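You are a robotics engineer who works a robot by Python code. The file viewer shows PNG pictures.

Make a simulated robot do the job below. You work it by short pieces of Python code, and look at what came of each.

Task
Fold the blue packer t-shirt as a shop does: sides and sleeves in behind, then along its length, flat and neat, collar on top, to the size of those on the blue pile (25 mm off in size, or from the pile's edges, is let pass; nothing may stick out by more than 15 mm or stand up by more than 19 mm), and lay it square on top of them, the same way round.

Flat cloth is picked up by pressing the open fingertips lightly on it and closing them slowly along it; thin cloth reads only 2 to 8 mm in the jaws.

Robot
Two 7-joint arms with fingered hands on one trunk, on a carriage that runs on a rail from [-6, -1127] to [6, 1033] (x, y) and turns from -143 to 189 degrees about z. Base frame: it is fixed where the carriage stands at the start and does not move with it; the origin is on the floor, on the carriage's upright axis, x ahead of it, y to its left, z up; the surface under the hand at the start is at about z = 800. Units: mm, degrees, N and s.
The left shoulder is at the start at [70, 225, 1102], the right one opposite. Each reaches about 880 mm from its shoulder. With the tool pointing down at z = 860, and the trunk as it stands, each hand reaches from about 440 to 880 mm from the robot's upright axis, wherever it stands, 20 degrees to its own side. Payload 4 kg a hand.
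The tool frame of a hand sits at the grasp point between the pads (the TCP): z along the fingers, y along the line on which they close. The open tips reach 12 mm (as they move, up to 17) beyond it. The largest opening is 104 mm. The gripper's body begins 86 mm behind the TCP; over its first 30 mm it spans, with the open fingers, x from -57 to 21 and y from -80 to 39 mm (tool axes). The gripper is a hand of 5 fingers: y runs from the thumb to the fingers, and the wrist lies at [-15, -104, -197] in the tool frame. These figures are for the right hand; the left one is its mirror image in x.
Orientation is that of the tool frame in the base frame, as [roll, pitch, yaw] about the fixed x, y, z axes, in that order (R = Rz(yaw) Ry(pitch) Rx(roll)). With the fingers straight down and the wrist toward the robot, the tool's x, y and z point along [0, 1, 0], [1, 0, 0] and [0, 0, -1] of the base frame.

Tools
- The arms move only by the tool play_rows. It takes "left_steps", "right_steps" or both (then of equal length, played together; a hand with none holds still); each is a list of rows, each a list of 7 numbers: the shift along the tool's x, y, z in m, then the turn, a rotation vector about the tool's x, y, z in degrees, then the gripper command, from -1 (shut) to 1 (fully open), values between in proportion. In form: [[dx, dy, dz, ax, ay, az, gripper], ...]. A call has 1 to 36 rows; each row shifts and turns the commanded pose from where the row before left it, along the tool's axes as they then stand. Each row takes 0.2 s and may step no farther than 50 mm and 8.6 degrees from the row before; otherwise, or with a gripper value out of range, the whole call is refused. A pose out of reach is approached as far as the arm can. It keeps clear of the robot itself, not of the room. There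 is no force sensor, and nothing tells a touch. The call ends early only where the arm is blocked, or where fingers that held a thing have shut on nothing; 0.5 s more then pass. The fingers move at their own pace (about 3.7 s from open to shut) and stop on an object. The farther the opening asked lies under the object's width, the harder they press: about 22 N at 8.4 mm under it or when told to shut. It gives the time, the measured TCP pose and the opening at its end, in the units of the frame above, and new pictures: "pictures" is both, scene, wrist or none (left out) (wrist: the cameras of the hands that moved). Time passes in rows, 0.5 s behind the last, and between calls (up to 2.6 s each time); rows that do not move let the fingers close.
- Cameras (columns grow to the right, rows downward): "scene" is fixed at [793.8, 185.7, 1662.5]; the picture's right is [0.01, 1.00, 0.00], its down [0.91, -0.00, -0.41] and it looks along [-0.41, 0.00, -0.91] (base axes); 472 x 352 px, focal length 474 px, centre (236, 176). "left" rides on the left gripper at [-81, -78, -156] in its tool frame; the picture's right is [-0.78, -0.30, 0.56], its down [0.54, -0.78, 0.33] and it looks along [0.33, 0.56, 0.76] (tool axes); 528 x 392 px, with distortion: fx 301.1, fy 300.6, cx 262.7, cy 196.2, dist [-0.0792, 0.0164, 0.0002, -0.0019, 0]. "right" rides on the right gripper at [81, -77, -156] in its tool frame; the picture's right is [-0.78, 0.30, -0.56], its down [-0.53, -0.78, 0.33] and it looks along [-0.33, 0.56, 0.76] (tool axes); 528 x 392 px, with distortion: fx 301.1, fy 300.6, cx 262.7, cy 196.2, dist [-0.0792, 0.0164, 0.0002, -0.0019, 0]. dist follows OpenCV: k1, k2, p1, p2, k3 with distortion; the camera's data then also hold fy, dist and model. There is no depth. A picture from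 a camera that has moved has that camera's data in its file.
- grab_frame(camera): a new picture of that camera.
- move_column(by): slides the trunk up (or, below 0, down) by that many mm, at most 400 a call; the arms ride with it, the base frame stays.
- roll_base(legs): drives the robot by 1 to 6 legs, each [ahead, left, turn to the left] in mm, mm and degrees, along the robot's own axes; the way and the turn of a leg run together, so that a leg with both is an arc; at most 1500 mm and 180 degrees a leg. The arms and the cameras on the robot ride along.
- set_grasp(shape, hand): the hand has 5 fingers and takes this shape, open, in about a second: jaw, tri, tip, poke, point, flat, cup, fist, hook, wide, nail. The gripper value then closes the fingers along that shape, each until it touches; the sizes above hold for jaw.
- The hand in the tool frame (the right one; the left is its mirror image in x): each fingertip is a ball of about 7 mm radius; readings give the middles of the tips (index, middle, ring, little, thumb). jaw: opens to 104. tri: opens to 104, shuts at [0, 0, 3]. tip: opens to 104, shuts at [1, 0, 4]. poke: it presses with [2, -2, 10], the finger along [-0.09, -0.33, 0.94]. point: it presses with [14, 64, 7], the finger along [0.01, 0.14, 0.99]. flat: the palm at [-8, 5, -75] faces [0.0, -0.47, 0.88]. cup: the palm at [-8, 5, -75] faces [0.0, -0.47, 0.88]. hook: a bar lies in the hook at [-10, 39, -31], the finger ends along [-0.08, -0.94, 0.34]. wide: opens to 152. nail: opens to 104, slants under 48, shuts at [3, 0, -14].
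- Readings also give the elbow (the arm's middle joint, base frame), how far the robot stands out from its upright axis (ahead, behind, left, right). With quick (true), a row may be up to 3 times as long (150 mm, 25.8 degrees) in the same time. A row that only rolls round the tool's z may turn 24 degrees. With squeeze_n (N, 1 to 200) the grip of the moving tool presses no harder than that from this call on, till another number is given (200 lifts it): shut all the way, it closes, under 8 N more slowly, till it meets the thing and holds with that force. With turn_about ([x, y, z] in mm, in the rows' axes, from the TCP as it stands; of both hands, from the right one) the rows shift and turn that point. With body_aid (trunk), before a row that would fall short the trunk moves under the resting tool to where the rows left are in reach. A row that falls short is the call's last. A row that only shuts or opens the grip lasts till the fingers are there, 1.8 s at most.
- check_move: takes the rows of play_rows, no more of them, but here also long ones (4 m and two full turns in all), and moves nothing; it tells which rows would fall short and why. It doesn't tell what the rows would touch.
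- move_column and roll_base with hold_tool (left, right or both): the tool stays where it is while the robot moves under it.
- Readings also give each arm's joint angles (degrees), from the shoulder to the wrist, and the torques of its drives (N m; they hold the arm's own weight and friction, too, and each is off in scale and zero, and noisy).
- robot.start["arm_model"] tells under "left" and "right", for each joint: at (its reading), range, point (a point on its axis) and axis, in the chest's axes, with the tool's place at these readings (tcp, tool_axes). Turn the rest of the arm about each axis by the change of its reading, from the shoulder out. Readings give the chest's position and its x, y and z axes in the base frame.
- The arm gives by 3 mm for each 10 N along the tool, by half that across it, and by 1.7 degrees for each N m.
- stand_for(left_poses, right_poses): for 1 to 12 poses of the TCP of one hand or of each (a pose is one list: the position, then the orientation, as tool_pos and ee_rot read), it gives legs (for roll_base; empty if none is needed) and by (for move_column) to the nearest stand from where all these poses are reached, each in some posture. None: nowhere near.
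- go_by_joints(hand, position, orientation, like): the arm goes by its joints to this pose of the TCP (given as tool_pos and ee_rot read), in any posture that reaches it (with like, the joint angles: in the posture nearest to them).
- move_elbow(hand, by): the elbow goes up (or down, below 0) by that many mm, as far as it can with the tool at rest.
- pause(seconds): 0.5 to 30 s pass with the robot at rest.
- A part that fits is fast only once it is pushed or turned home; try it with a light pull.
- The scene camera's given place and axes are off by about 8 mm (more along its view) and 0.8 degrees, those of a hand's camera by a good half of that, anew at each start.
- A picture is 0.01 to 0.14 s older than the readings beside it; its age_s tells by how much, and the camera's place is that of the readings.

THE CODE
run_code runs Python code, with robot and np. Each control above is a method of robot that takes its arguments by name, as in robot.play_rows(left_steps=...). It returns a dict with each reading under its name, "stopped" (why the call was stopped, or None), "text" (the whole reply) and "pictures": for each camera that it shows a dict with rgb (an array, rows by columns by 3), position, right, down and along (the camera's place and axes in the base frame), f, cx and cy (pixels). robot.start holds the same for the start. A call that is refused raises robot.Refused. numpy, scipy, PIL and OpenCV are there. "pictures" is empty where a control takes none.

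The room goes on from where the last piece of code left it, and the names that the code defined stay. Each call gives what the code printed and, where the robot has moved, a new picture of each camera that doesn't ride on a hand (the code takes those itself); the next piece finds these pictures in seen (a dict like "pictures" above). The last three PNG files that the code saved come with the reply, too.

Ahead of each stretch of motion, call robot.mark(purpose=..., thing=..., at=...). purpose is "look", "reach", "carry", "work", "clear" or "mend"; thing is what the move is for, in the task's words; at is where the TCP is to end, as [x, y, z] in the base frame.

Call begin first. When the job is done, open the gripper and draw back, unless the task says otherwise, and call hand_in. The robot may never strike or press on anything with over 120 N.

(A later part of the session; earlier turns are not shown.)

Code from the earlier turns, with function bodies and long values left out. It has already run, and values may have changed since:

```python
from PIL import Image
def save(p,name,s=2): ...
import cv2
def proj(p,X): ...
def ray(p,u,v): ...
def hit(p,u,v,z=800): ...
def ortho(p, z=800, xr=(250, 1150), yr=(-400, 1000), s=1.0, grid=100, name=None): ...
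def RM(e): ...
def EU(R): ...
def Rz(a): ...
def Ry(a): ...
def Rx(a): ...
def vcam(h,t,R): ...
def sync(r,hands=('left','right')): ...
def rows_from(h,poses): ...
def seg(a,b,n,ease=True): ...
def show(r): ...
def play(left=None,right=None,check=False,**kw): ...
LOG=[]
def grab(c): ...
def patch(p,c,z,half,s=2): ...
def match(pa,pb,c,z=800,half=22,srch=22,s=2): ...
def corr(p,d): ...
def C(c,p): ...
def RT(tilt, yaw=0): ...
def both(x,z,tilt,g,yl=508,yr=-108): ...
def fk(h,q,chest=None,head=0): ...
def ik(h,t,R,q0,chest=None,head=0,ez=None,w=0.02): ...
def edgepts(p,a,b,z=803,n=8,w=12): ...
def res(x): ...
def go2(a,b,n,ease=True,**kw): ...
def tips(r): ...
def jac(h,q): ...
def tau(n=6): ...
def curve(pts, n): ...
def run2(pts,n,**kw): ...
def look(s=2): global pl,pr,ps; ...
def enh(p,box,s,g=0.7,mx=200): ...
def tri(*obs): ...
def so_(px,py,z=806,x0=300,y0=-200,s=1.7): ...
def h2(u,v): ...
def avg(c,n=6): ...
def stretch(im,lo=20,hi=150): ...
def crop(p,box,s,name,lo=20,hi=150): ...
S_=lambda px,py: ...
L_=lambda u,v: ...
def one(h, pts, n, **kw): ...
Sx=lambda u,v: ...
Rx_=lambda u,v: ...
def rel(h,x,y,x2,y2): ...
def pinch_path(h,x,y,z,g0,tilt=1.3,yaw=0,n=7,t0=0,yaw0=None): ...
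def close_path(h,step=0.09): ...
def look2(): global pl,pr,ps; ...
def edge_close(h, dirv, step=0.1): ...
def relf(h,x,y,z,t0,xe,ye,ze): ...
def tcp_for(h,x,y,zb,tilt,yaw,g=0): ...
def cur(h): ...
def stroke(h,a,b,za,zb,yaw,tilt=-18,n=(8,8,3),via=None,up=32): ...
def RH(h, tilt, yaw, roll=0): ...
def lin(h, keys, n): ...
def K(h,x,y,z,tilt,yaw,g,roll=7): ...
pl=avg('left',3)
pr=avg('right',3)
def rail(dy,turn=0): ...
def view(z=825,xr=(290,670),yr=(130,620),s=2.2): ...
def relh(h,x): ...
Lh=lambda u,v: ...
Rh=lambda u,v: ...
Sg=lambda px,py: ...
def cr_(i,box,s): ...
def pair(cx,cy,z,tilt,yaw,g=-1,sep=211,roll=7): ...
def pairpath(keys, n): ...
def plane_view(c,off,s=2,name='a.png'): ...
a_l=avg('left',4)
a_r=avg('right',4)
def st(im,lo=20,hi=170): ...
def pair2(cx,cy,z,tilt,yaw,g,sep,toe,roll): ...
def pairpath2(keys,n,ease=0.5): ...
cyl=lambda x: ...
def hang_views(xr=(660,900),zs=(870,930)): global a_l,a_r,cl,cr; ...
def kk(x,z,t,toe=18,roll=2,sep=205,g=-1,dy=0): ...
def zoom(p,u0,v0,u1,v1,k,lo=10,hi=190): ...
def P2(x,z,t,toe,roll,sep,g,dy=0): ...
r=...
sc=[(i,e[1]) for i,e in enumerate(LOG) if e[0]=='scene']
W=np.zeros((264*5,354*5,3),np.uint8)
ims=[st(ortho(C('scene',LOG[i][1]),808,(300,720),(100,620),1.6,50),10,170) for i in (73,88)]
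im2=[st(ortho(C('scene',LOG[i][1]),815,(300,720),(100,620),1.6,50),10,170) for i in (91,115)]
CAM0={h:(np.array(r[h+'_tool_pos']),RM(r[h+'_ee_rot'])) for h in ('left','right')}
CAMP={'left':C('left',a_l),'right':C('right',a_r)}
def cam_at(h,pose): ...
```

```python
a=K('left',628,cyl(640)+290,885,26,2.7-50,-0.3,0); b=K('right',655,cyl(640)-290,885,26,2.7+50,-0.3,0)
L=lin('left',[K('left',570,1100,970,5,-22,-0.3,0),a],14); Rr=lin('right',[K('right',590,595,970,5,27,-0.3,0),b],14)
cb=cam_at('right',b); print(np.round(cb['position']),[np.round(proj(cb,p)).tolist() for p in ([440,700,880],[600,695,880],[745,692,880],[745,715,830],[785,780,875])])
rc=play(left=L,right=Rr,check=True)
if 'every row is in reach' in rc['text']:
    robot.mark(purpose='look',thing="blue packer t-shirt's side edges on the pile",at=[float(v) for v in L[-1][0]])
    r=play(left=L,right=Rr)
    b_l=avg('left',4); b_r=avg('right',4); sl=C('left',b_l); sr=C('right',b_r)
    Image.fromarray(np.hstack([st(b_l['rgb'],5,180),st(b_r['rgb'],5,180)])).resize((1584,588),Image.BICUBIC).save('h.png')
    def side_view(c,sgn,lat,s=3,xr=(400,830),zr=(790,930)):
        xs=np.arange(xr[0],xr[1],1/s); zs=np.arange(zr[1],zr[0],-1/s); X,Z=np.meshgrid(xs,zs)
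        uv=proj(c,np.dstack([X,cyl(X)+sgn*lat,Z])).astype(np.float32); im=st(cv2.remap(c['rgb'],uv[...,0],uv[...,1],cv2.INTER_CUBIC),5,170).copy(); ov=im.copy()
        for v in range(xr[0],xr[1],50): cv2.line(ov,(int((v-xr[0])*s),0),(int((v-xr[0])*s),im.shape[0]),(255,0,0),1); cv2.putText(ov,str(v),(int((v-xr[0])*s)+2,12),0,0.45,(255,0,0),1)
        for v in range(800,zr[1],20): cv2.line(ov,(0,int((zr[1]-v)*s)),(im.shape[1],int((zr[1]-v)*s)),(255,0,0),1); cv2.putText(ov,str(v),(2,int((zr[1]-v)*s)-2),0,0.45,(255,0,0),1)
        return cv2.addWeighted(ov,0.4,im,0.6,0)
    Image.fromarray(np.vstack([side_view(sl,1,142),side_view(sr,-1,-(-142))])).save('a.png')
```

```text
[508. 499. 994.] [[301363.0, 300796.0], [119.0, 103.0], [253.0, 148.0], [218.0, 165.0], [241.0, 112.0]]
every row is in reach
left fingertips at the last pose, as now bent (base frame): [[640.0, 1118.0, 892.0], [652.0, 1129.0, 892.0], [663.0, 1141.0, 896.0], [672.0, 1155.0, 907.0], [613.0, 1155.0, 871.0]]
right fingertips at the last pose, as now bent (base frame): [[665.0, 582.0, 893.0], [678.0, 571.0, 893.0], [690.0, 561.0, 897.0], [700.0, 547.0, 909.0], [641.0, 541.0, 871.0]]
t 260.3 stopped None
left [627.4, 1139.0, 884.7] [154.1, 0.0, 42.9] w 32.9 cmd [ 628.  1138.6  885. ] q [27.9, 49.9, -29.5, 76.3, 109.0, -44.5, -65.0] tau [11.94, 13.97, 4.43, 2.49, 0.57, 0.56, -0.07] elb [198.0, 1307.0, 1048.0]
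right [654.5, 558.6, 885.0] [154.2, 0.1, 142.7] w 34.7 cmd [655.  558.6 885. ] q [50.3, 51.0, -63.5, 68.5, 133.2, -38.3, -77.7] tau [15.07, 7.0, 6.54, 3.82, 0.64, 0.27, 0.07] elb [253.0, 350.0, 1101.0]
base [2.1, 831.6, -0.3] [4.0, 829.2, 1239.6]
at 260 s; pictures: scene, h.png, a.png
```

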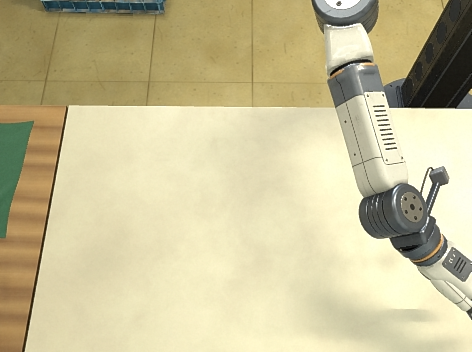

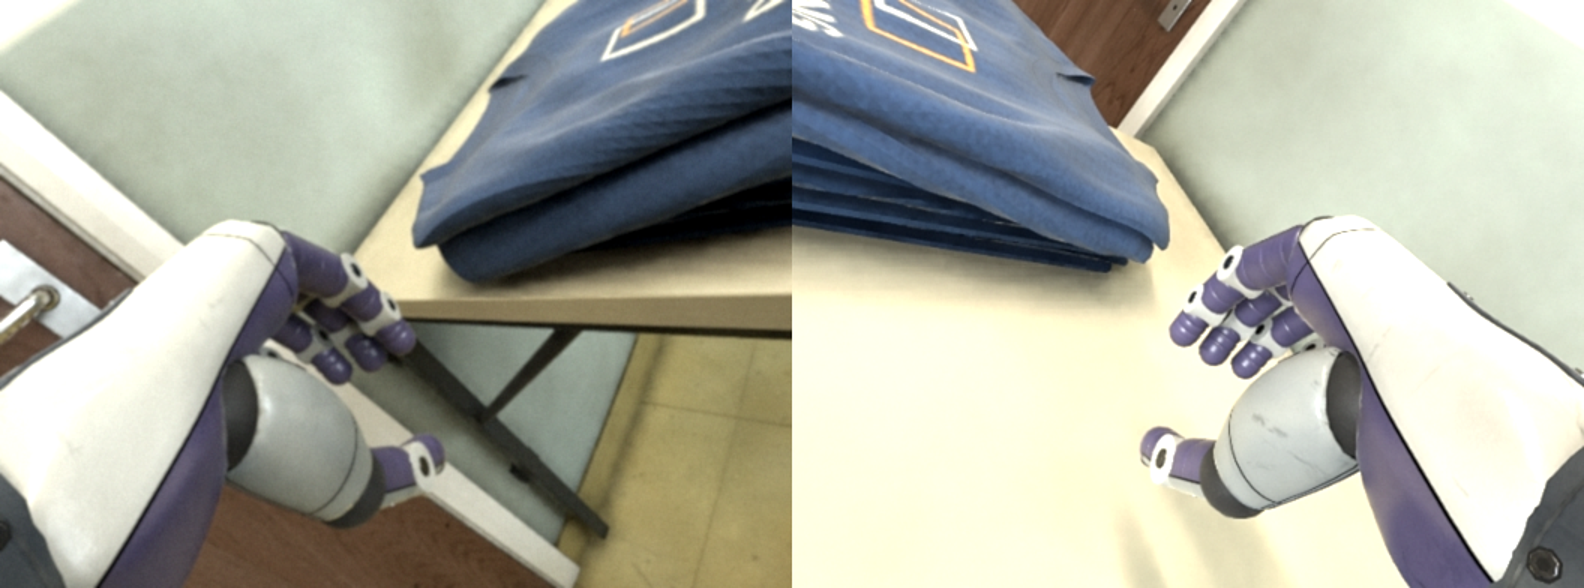

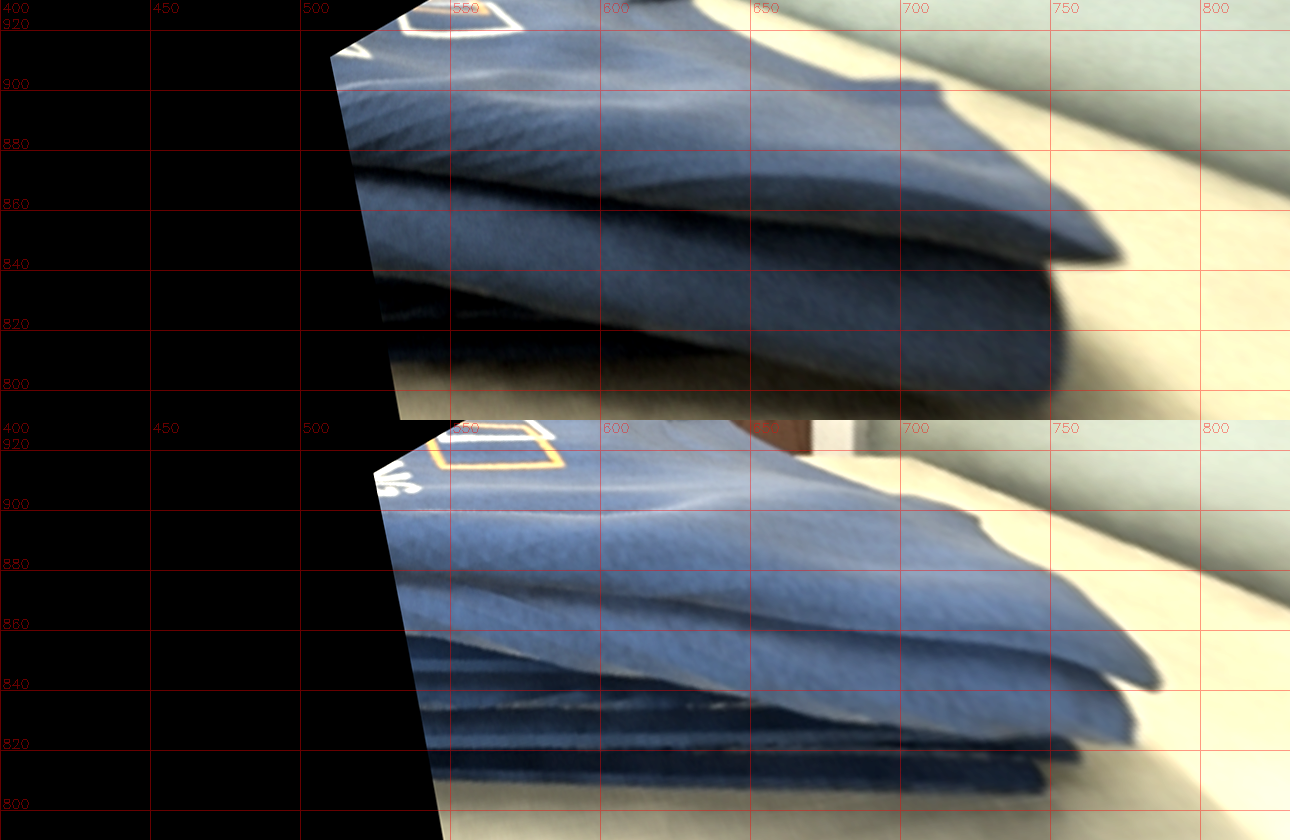

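```python
print(r['trunk travel left (down, up)'])
tr=CAMP['right']
Image.fromarray(zoom(b_r,130,70,290,210,7,5,190)).save('b.png')
for (by,hd,cz) in [(600,-20,1130),(650,-25,1180),(700,-30,1240),(750,-35,1240),(831,-40,1240),(831,-45,1200)]:
    for (t,yw) in [(-35,-80),(-25,-80),(-35,-65)]:
        a=K('left',725,703,875,t,yw,-0.3,5)
        best=None
        for q0 in ([60,30,-50,70,60,-90,0],[90,30,-90,60,110,-60,-30]):
            qq,e,el,m=ik('left',a[0],a[1],np.array(q0,float),chest=[3,by,cz],head=hd)
            if best is None or (e<1 and m>best[3]) or e<best[1]-1: best=(qq,e,el,m)
        print((by,hd,cz),(t,yw),np.round(best[0]),round(best[1],1),np.round(best[2]),round(best[3]))
```

```text
[-734.0, 206.0]
(600, -20, 1130) (-35, -80) [ 86.  31. -88.  44.  93. -90. -48.] 0.0 [ 482.  835. 1110.] 25
(600, -20, 1130) (-25, -80) [ 84.  38. -83.  50.  96. -85. -48.] 0.0 [ 474.  872. 1101.] 30
(600, -20, 1130) (-35, -65) [ 86.  32. -87.  42.  92. -89. -35.] 0.0 [ 482.  837. 1108.] 26
(650, -25, 1180) (-35, -80) [ 80.  33. -85.  45.  90. -86. -44.] 0.0 [ 497.  856. 1131.] 29
(650, -25, 1180) (-25, -80) [ 77.  40. -80.  52.  93. -80. -44.] 0.0 [ 490.  895. 1123.] 35
(650, -25, 1180) (-35, -65) [ 80.  34. -85.  44.  90. -85. -30.] 0.0 [ 497.  860. 1130.] 30
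(700, -30, 1240) (-35, -80) [ 73.  33. -82.  42.  86. -81. -42.] 0.0 [ 507.  863. 1158.] 34
(700, -30, 1240) (-25, -80) [ 71.  40. -78.  50.  91. -74. -42.] 0.0 [ 502.  906. 1154.] 41
(700, -30, 1240) (-35, -65) [ 73.  34. -81.  41.  87. -80. -28.] 0.0 [ 507.  867. 1158.] 35
(750, -35, 1240) (-35, -80) [ 73.  35. -81.  43.  86. -81. -38.] 0.0 [ 520.  880. 1157.] 34
(750, -35, 1240) (-25, -80) [ 69.  42. -76.  52.  89. -74. -38.] 0.0 [ 517.  925. 1151.] 41
(750, -35, 1240) (-35, -65) [ 73.  36. -81.  43.  87. -79. -24.] 0.0 [ 520.  886. 1158.] 36
(831, -40, 1240) (-35, -80) [ 73.  30. -79.  34.  85. -81. -37.] 0.0 [ 523.  885. 1156.] 32
(831, -40, 1240) (-25, -80) [ 71.  39. -77.  47.  89. -73. -34.] 0.0 [ 530.  939. 1153.] 42
(831, -40, 1240) (-35, -65) [ 73.  31. -78.  34.  85. -80. -23.] 0.0 [ 525.  892. 1155.] 32
(831, -45, 1200) (-35, -80) [ 76.  43. -82.  48.  89. -83. -30.] 0.0 [ 546.  913. 1140.] 32
(831, -45, 1200) (-25, -80) [ 73.  50. -78.  58.  92. -75. -29.] 0.0 [ 546.  958. 1136.] 40
(831, -45, 1200) (-35, -65) [ 76.  44. -81.  49.  89. -82. -16.] 0.0 [ 546.  920. 1140.] 33
at 260 s; pictures: b.png
```

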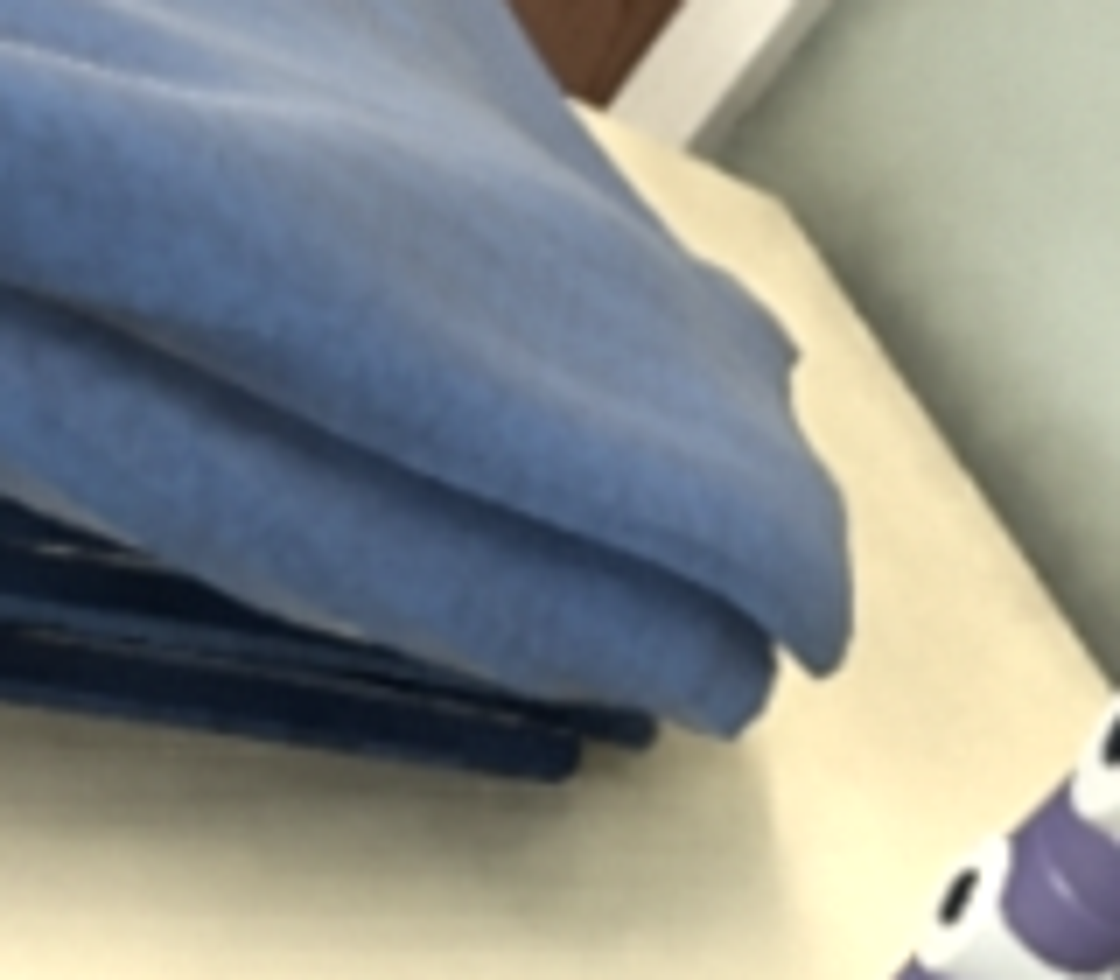

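```python
L=lin('left',[K('left',650,1125,1000,8,-56,-0.15,2),K('left',675,1090,1115,-12,-66,-0.05,4)],12)
Rr=lin('right',[K('right',635,640,990,24,56,-0.2,0),K('right',610,780,1050,22,60,-0.05,0)],12)
rc=play(left=L,right=Rr,check=True)
if 'every row is in reach' in rc['text']:
    robot.mark(purpose='mend',thing='blue packer t-shirt: right shoulder corner, to refold it',at=[715,715,995])
    r=play(left=L,right=Rr)
    r=robot.roll_base(legs=[rail(-230,-11.7)]); sync(r); show(r)
    r=robot.move_column(by=-120); sync(r); show(r)
    look2()
```

```text
every row is in reach
left fingertips at the last pose, as now bent (base frame): [[678.0, 1067.0, 1106.0], [694.0, 1074.0, 1105.0], [709.0, 1078.0, 1108.0], [726.0, 1082.0, 1118.0], [665.0, 1114.0, 1117.0]]
right fingertips at the last pose, as now bent (base frame): [[617.0, 805.0, 1055.0], [631.0, 796.0, 1056.0], [645.0, 788.0, 1060.0], [657.0, 776.0, 1072.0], [598.0, 761.0, 1037.0]]
t 263.3 stopped None
left [674.4, 1090.9, 1114.8] [-168.3, 4.0, 24.0] w 47.6 cmd [ 675. 1090. 1115.] q [84.4, 30.1, -53.9, 49.1, 85.7, -97.6, -46.7] tau [18.37, 0.8, 3.72, 1.33, 0.45, 0.25, -0.07] elb [378.0, 1209.0, 1221.0]
right [609.9, 780.9, 1049.5] [158.0, 0.4, 150.1] w 48.5 cmd [ 610.  780. 1050.] q [82.0, 43.8, -86.8, 97.3, 95.4, -30.1, -13.8] tau [15.97, 1.37, 7.94, 1.56, 0.19, 1.12, -0.07] elb [329.0, 382.0, 1204.0]
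base [2.1, 831.6, -0.3] [4.2, 829.4, 1239.1]
t 265.7 stopped None
left [712.7, 718.8, 1114.2] [-168.0, 3.9, 12.4] w 47.6 cmd [ 712.7  718.8 1114.2] q [84.5, 30.0, -54.1, 49.1, 85.5, -97.6, -46.7] tau [18.26, 1.7, 3.5, 1.51, 0.5, 0.36, -0.12] elb [446.0, 893.0, 1222.0]
right [586.5, 427.8, 1049.4] [158.1, 0.4, 138.3] w 48.5 cmd [ 586.5  427.8 1049.4] q [82.0, 43.8, -86.8, 97.3, 95.5, -30.1, -13.8] tau [17.22, 0.68, 8.06, 1.79, 0.13, 0.99, 0.05] elb [231.0, 93.0, 1204.0]
base [7.1, 594.5, -12.0] [3.2, 598.0, 1239.1]
t 267.7 stopped None
left [712.2, 717.6, 995.9] [-168.0, 3.9, 12.4] w 47.6 cmd [712.2 717.6 995.9] q [84.6, 30.0, -54.2, 49.0, 85.6, -97.6, -46.7] tau [17.79, 2.03, 3.48, 1.72, 0.42, 0.43, -0.15] elb [446.0, 893.0, 1103.0]
right [586.1, 427.0, 930.1] [158.0, 0.4, 138.3] w 48.5 cmd [586.1 427.  930.1] q [82.0, 43.8, -86.8, 97.3, 95.5, -30.1, -13.8] tau [16.37, 0.37, 7.87, 1.82, 0.06, 1.11, -0.05] elb [231.0, 93.0, 1084.0]
base [7.1, 594.4, -12.0] [2.6, 597.0, 1119.4]
at 268 s; pictures: scene, h.png, s.png
```

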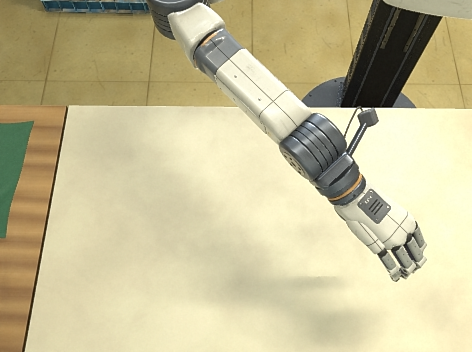

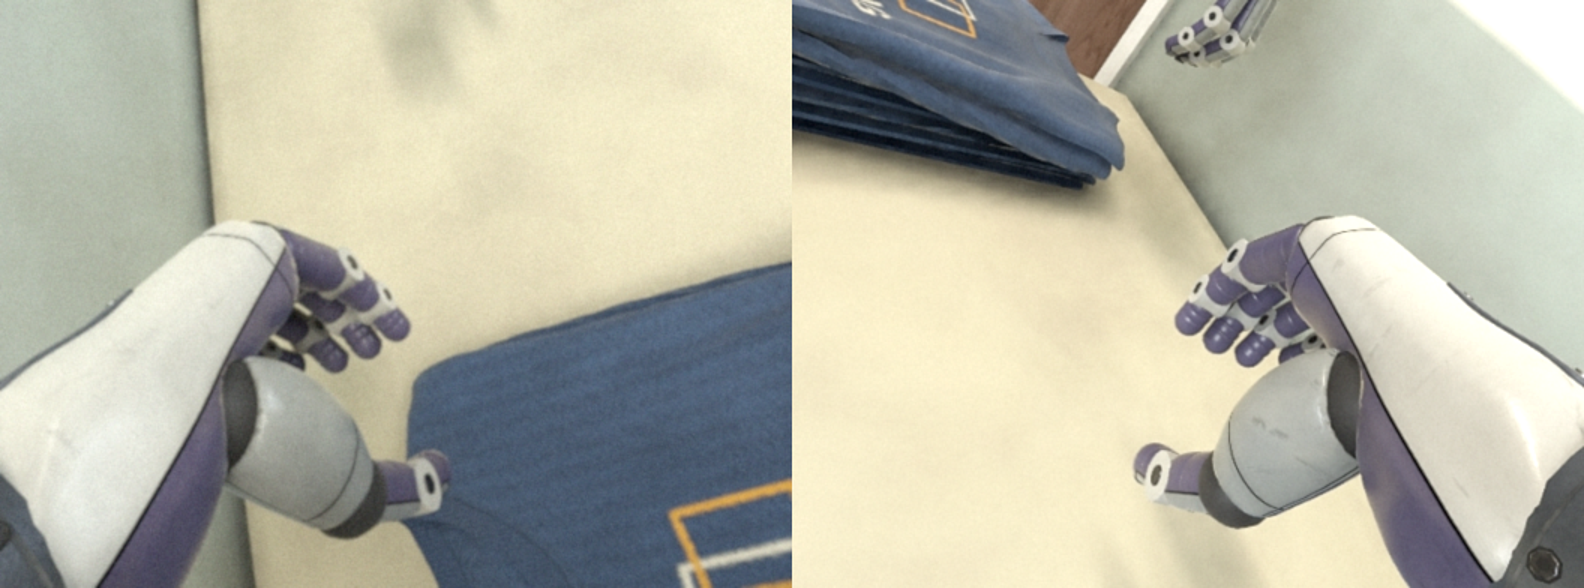

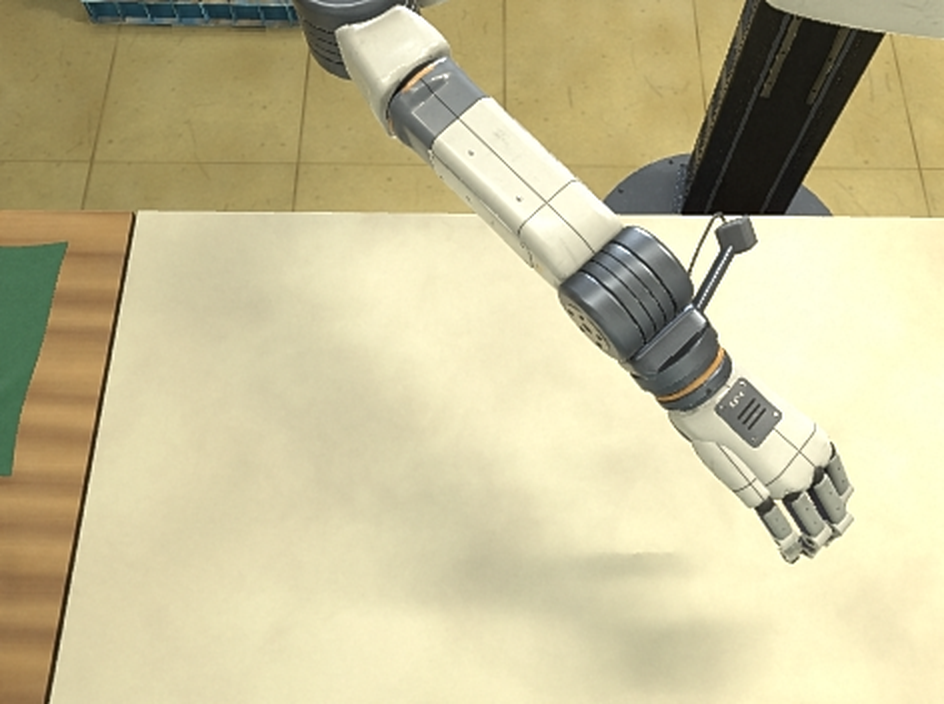

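```python
c_l=avg('left',3); c_r=avg('right',3); tl=C('left',c_l); tr=C('right',c_r)
print(np.round(tl['position']),np.round(tr['position']))
Image.fromarray(np.hstack([st(ortho(tl,z,(600,800),(660,800),4,20),5,170) for z in (860,875)])).save('a.png')
Image.fromarray(np.vstack([side_view(tr,-1,l,4,(550,800),(810,910)) for l in (162,150)])).save('b.png')
```

```text
[ 635.  742. 1169.] [ 441.  385. 1048.]
at 268 s; pictures: a.png, b.png
```

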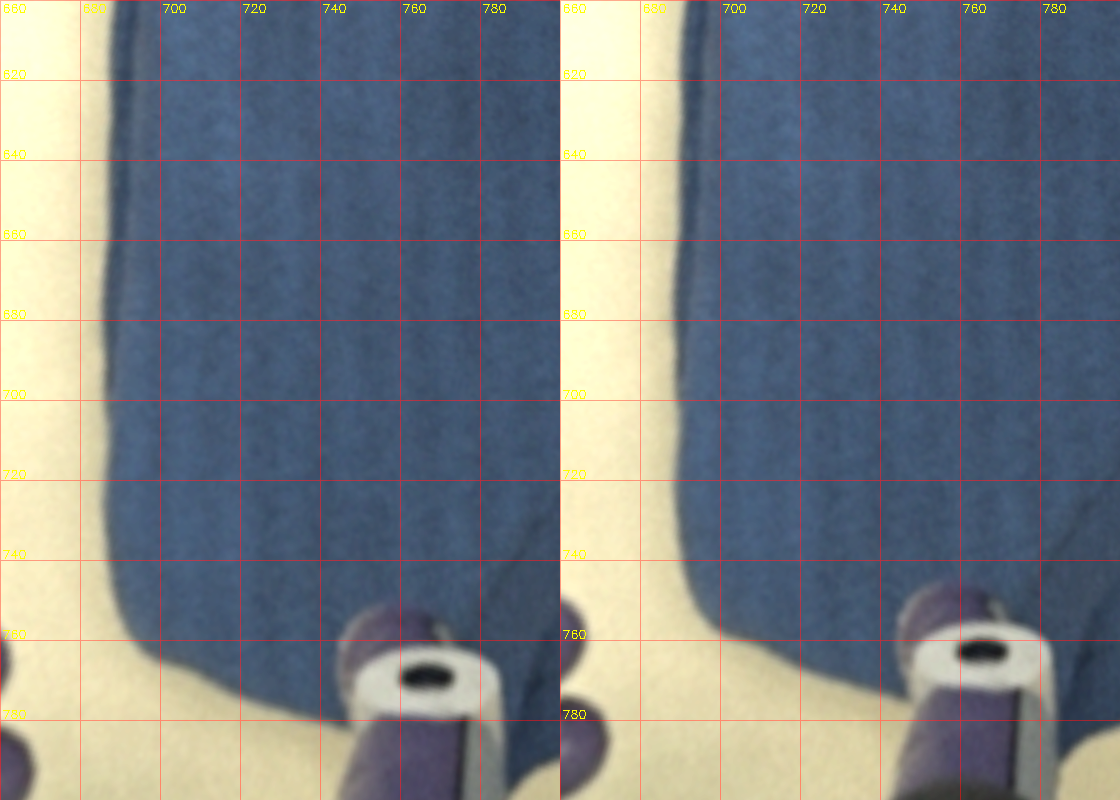

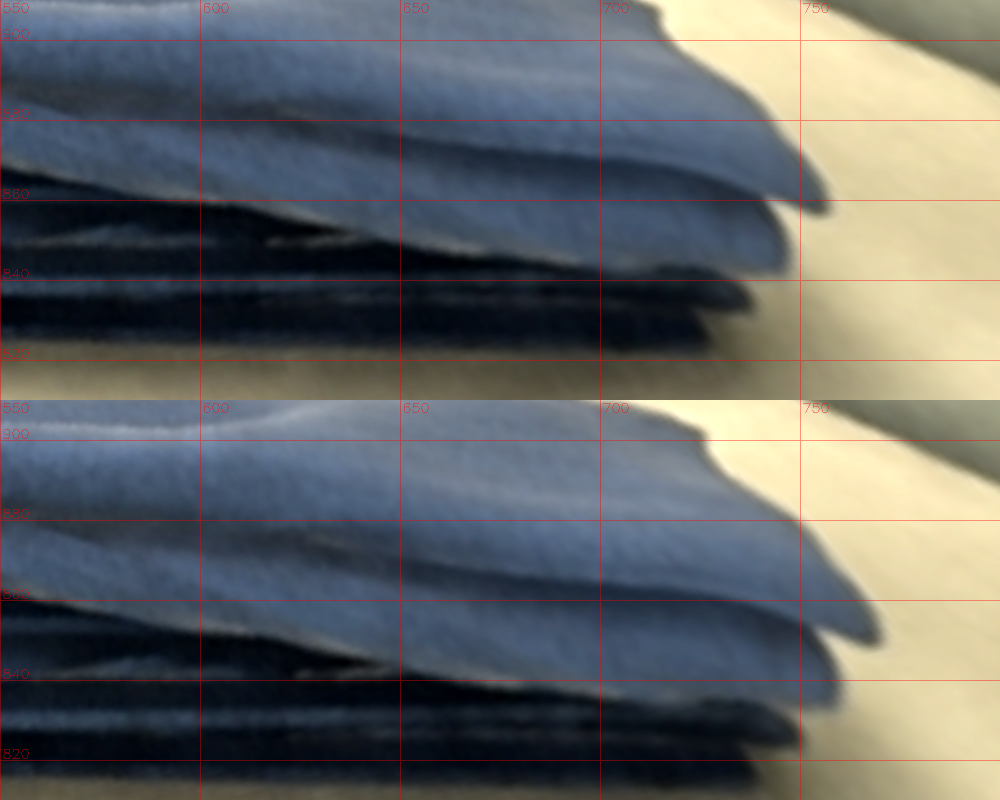

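```python
Rg=RH('left',-30,-85,6); pin=np.array([723,716,885.]); g0=-0.05
t0=pin+Rg[:,1]*((g0+1)*26-2)
print(np.round(t0,1),np.round(Rg[:,1],2))
L=lin('left',[(t0+np.array([-2,0,45]),RH('left',-27,-84,6),g0),(t0,Rg,g0)],11)
Rr=lin('right',[K('right',600,495,897,25,52,-0.05,0)],11)
rc=play(left=L,right=Rr,check=True)
if 'every row is in reach' in rc['text']:
    robot.mark(purpose='mend',thing='blue packer t-shirt: right shoulder corner, to refold it',at=[float(v) for v in t0])
    r=play(left=L,right=Rr); look2()
    Image.fromarray(np.hstack([zoom(pl,200,170,380,350,4),zoom(pr,130,20,310,200,4)])).save('s.png')
```

```text
[723.5 696.3 873.7] [ 0.02 -0.87 -0.5 ]
every row is in reach
left fingertips at the last pose, as now bent (base frame): [[718.0, 672.0, 854.0], [735.0, 673.0, 852.0], [751.0, 672.0, 854.0], [768.0, 666.0, 862.0], [723.0, 727.0, 886.0]]
right fingertips at the last pose, as now bent (base frame): [[614.0, 523.0, 906.0], [628.0, 513.0, 907.0], [640.0, 502.0, 910.0], [650.0, 490.0, 922.0], [583.0, 473.0, 880.0]]
t 271.2 stopped None
left [723.7, 697.4, 873.0] [-150.2, 5.9, 4.8] w 48.1 cmd [723.5 696.3 873.7] q [82.7, 12.8, -64.1, 24.0, 74.1, -95.1, -63.4] tau [19.86, 1.2, 2.07, 1.35, 0.31, -0.01, -0.14] elb [457.0, 790.0, 1085.0]
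right [600.4, 495.9, 897.2] [155.2, -0.2, 142.2] w 48.5 cmd [600. 495. 897.] q [77.1, 34.5, -86.6, 92.2, 92.8, -25.5, -15.2] tau [17.87, 0.27, 7.51, 2.36, 0.13, 1.08, 0.04] elb [267.0, 131.0, 1056.1]
base [7.1, 594.4, -12.0] [3.0, 597.0, 1119.4]
at 272 s; pictures: scene, h.png, s.png
```

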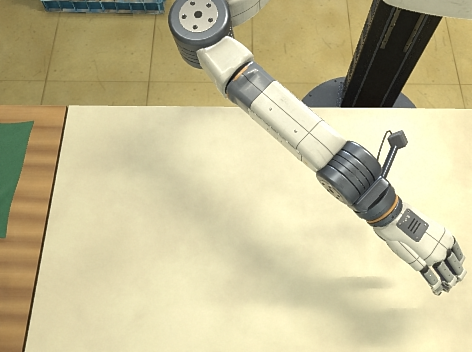

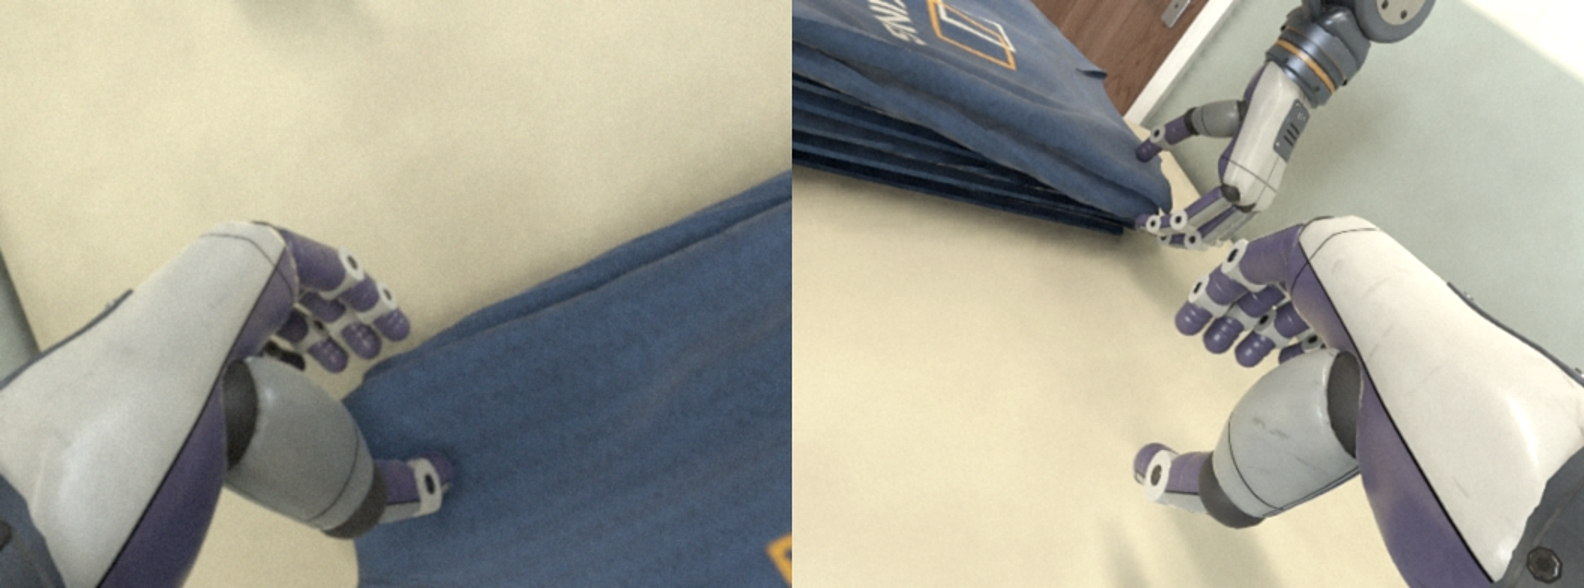

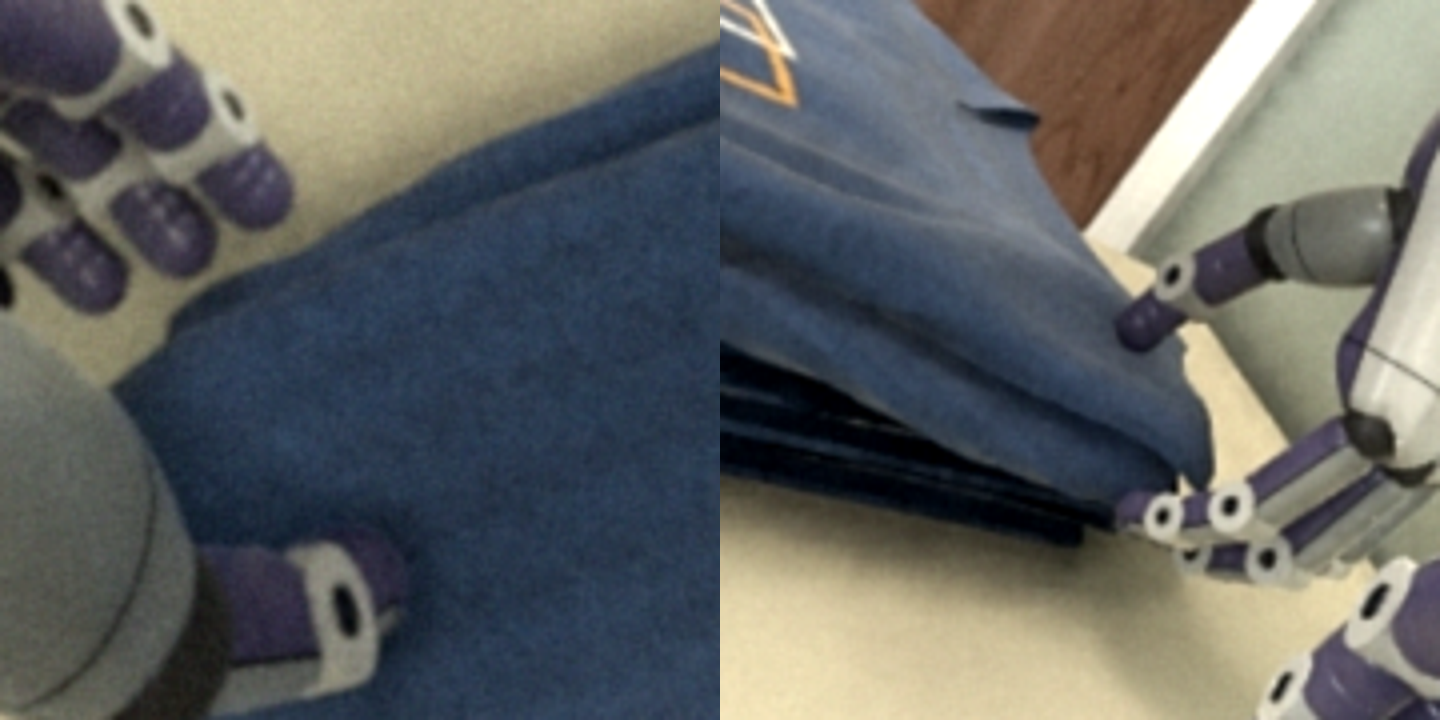

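```python
p=edge_close('left',Rg[:,1]); 
dz=np.interp(np.arange(len(p)),[0,2,5,len(p)-4],[1,3,3,0.5])
p=[(q[0]+np.array([0,0,d]),q[1],q[2]) for q,d in zip(p,dz)]
robot.mark(purpose='mend',thing='blue packer t-shirt: right shoulder corner, to refold it',at=[720,725,935])
r=play(left=p)
L=lin('left',[K('left',718,726,940,-22,-84,-1,6)],5)
r=play(left=L); look2()
Image.fromarray(np.hstack([zoom(pl,200,170,380,350,4),zoom(pr,130,0,310,180,4)])).save('s.png')
```

```text
t 274.6 stopped None
left [723.6, 717.1, 884.5] [-150.2, 6.0, 4.8] w 5.8 cmd [723.  716.  885.5] q [82.8, 16.0, -63.4, 27.5, 74.1, -97.0, -63.1] tau [19.56, 1.0, 2.21, 1.31, 0.22, 0.0, -0.16] elb [457.0, 809.0, 1086.0]
right [600.4, 496.2, 897.1] [155.2, -0.2, 142.2] w 48.5 cmd [600. 495. 897.] q [77.1, 34.5, -86.6, 92.2, 92.7, -25.4, -15.1] tau [17.58, 0.3, 7.84, 1.73, 0.09, 1.07, -0.03] elb [267.0, 131.0, 1056.1]
base [7.1, 594.4, -12.0] [3.0, 596.9, 1119.4]
t 276.4 stopped None
left [718.2, 727.7, 939.8] [-157.9, 6.0, 6.0] w 3.5 cmd [718. 726. 940.] q [84.9, 23.2, -60.7, 36.7, 81.0, -99.9, -58.6] tau [19.34, 0.73, 3.17, 1.22, 0.39, 0.02, -0.14] elb [454.0, 852.0, 1101.0]
right [600.3, 496.4, 897.2] [155.2, -0.2, 142.2] w 48.5 cmd [600. 495. 897.] q [77.1, 34.5, -86.6, 92.1, 92.7, -25.4, -15.1] tau [17.28, 0.31, 7.62, 1.34, 0.09, 0.97, 0.06] elb [267.0, 131.0, 1056.1]
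base [7.1, 594.4, -12.0] [2.9, 597.2, 1119.7]
at 277 s; pictures: scene, h.png, s.png
```

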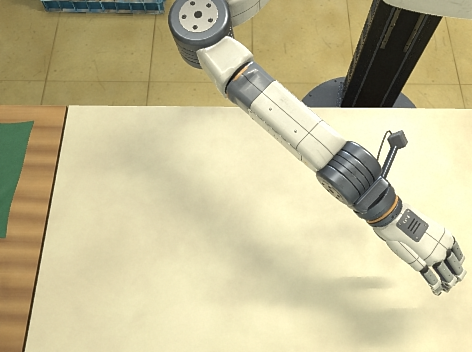

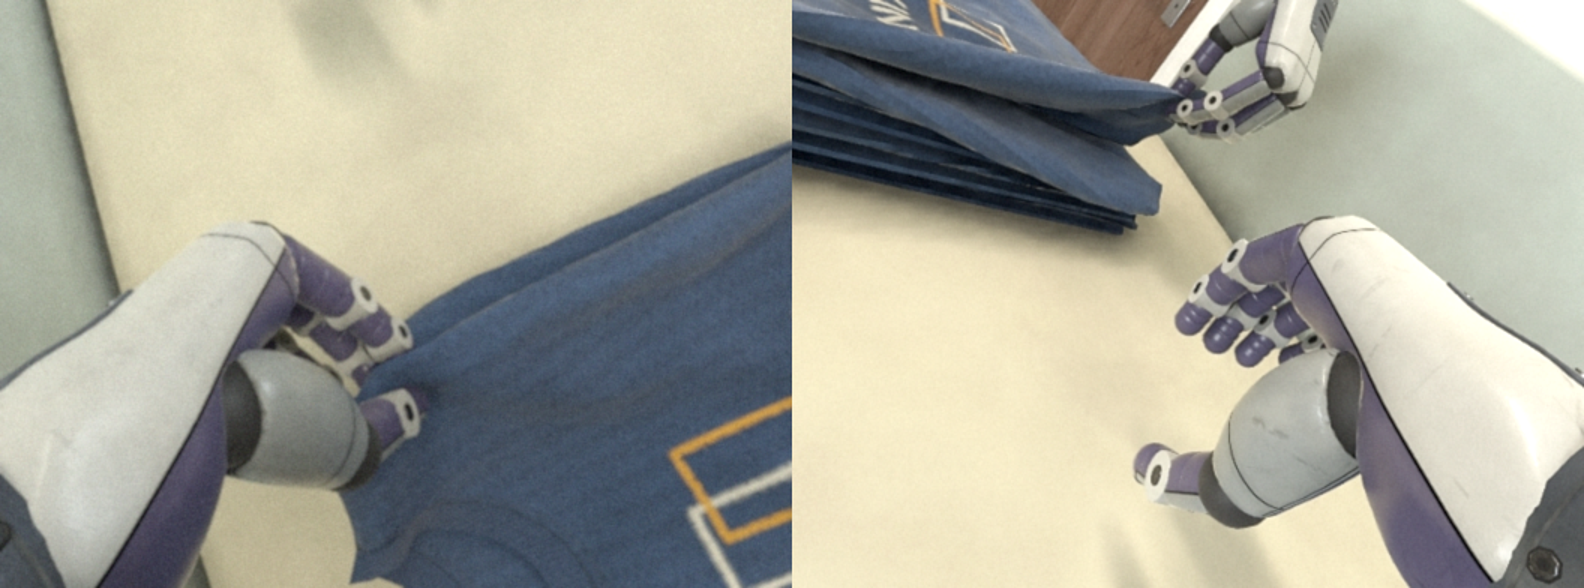

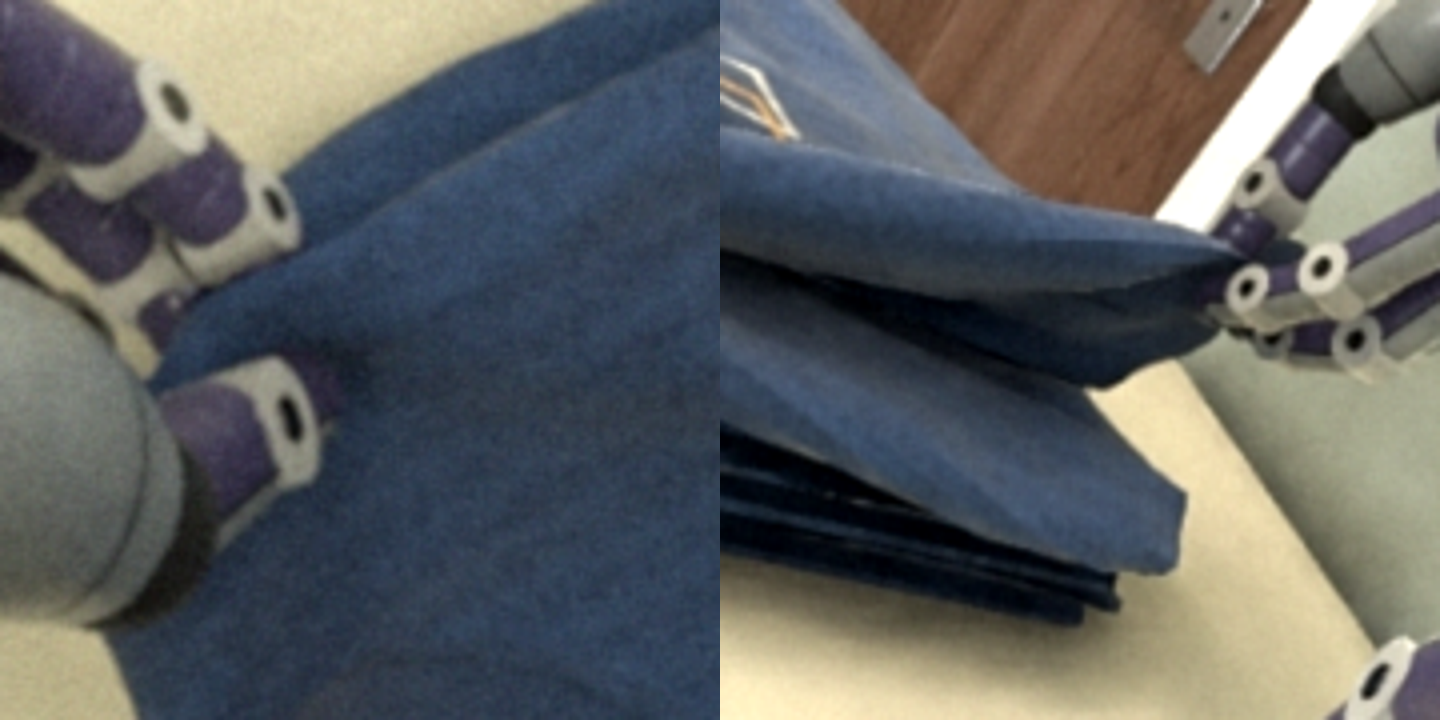

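```python
L=lin('left',[K('left',675,760,1005,-12,-72,-1,5),K('left',610,812,1055,-4,-52,-1,3),K('left',548,855,1072,0,-35,-1,0)],16)
Rr=lin('right',[K('right',640,540,915,25,55,-0.05,0),K('right',695,615,925,25,58,-0.05,0)],16)
rc=play(left=L,right=Rr,check=True)
if 'every row is in reach' in rc['text']:
    robot.mark(purpose='mend',thing='blue packer t-shirt: open it to refold',at=[float(v) for v in L[-1][0]])
    r=play(left=L,right=Rr); look2()
```

```text
every row is in reach
left fingertips at the last pose, as now bent (base frame): [[554.0, 845.0, 1067.0], [562.0, 860.0, 1068.0], [569.0, 876.0, 1071.0], [577.0, 889.0, 1084.0], [544.0, 858.0, 1071.0]]
right fingertips at the last pose, as now bent (base frame): [[706.0, 645.0, 934.0], [721.0, 636.0, 935.0], [734.0, 626.0, 938.0], [745.0, 615.0, 950.0], [680.0, 592.0, 908.0]]
t 280.4 stopped None
left [548.8, 856.1, 1071.4] [-179.6, 0.1, 54.7] w 3.2 cmd [ 548.  855. 1072.] q [68.2, 78.2, -37.5, 111.4, 92.0, -84.3, 8.6] tau [8.16, 7.8, 4.71, -0.68, 0.09, 0.83, -0.06] elb [266.0, 1109.0, 1105.0]
right [695.4, 616.1, 924.4] [155.2, -0.2, 148.2] w 48.5 cmd [695. 615. 925.] q [78.0, 5.8, -78.2, 56.5, 106.5, -36.3, -37.0] tau [20.59, -0.61, 5.91, 3.13, 0.36, 0.89, 0.13] elb [348.0, 279.0, 1054.0]
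base [7.0, 594.4, -12.0] [3.2, 596.9, 1120.2]
at 282 s; pictures: scene, h.png, s.png
```

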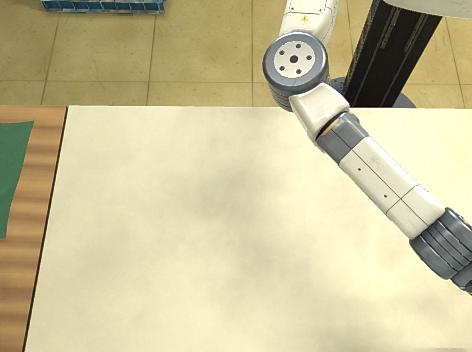

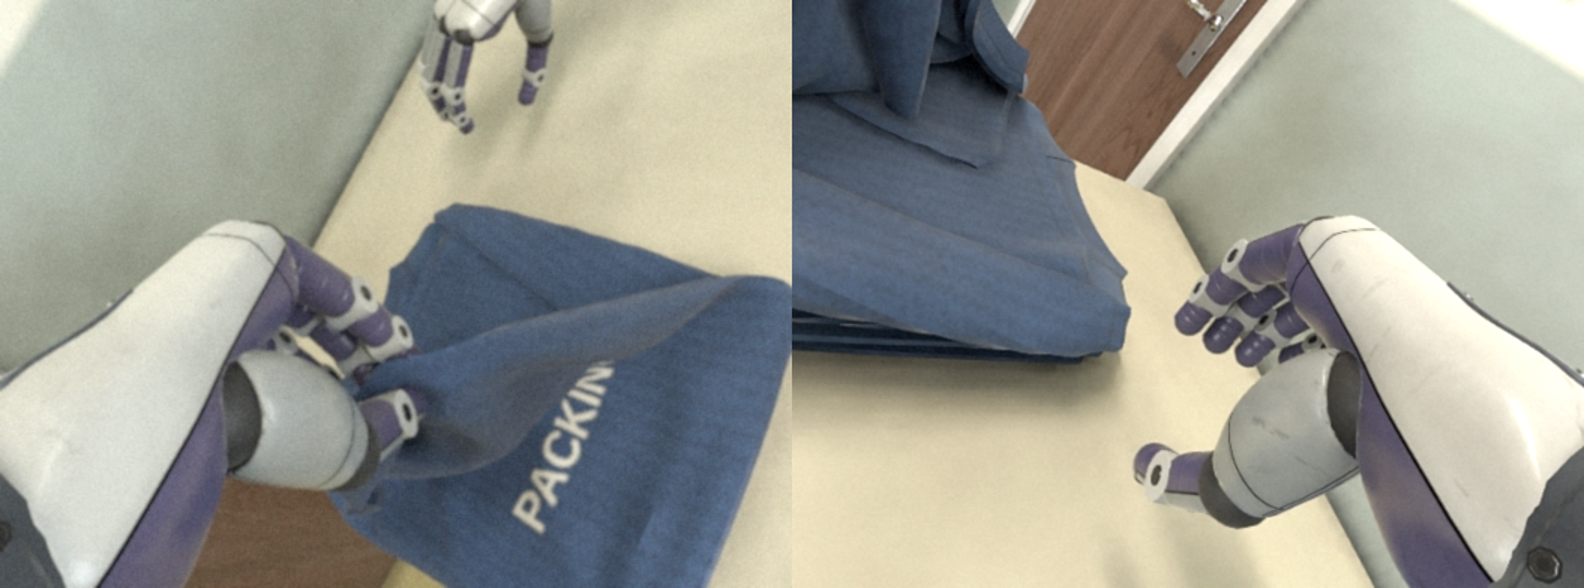

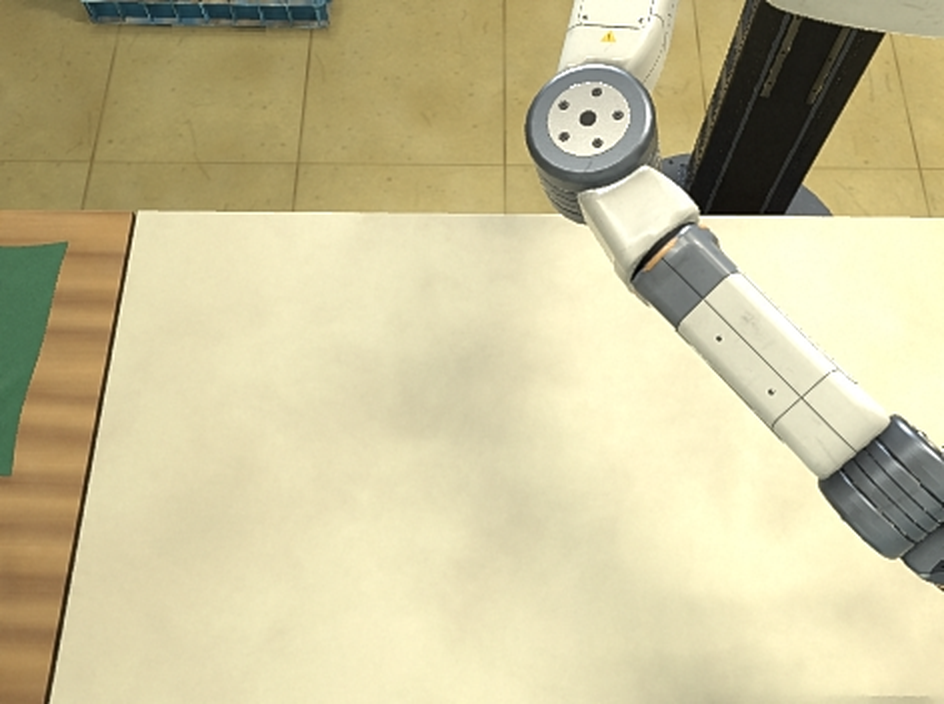

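```python
c_l=avg('left',4); c_r=avg('right',4); tl=C('left',c_l); tr=C('right',c_r)
print(np.round(tl['position']),np.round(tr['position']))
Image.fromarray(np.vstack([np.hstack([st(ortho(c,z,(600,800),(650,850),3.2,20),30,170) for c in (tl,tr)]) for z in (855,870)])).save('a.png')
Image.fromarray(zoom(c_r,0,20,260,260,5,20,170)).save('b.png')
```

```text
[ 441.  831. 1227.] [ 557.  545. 1036.]
at 287 s; pictures: a.png, b.png
```

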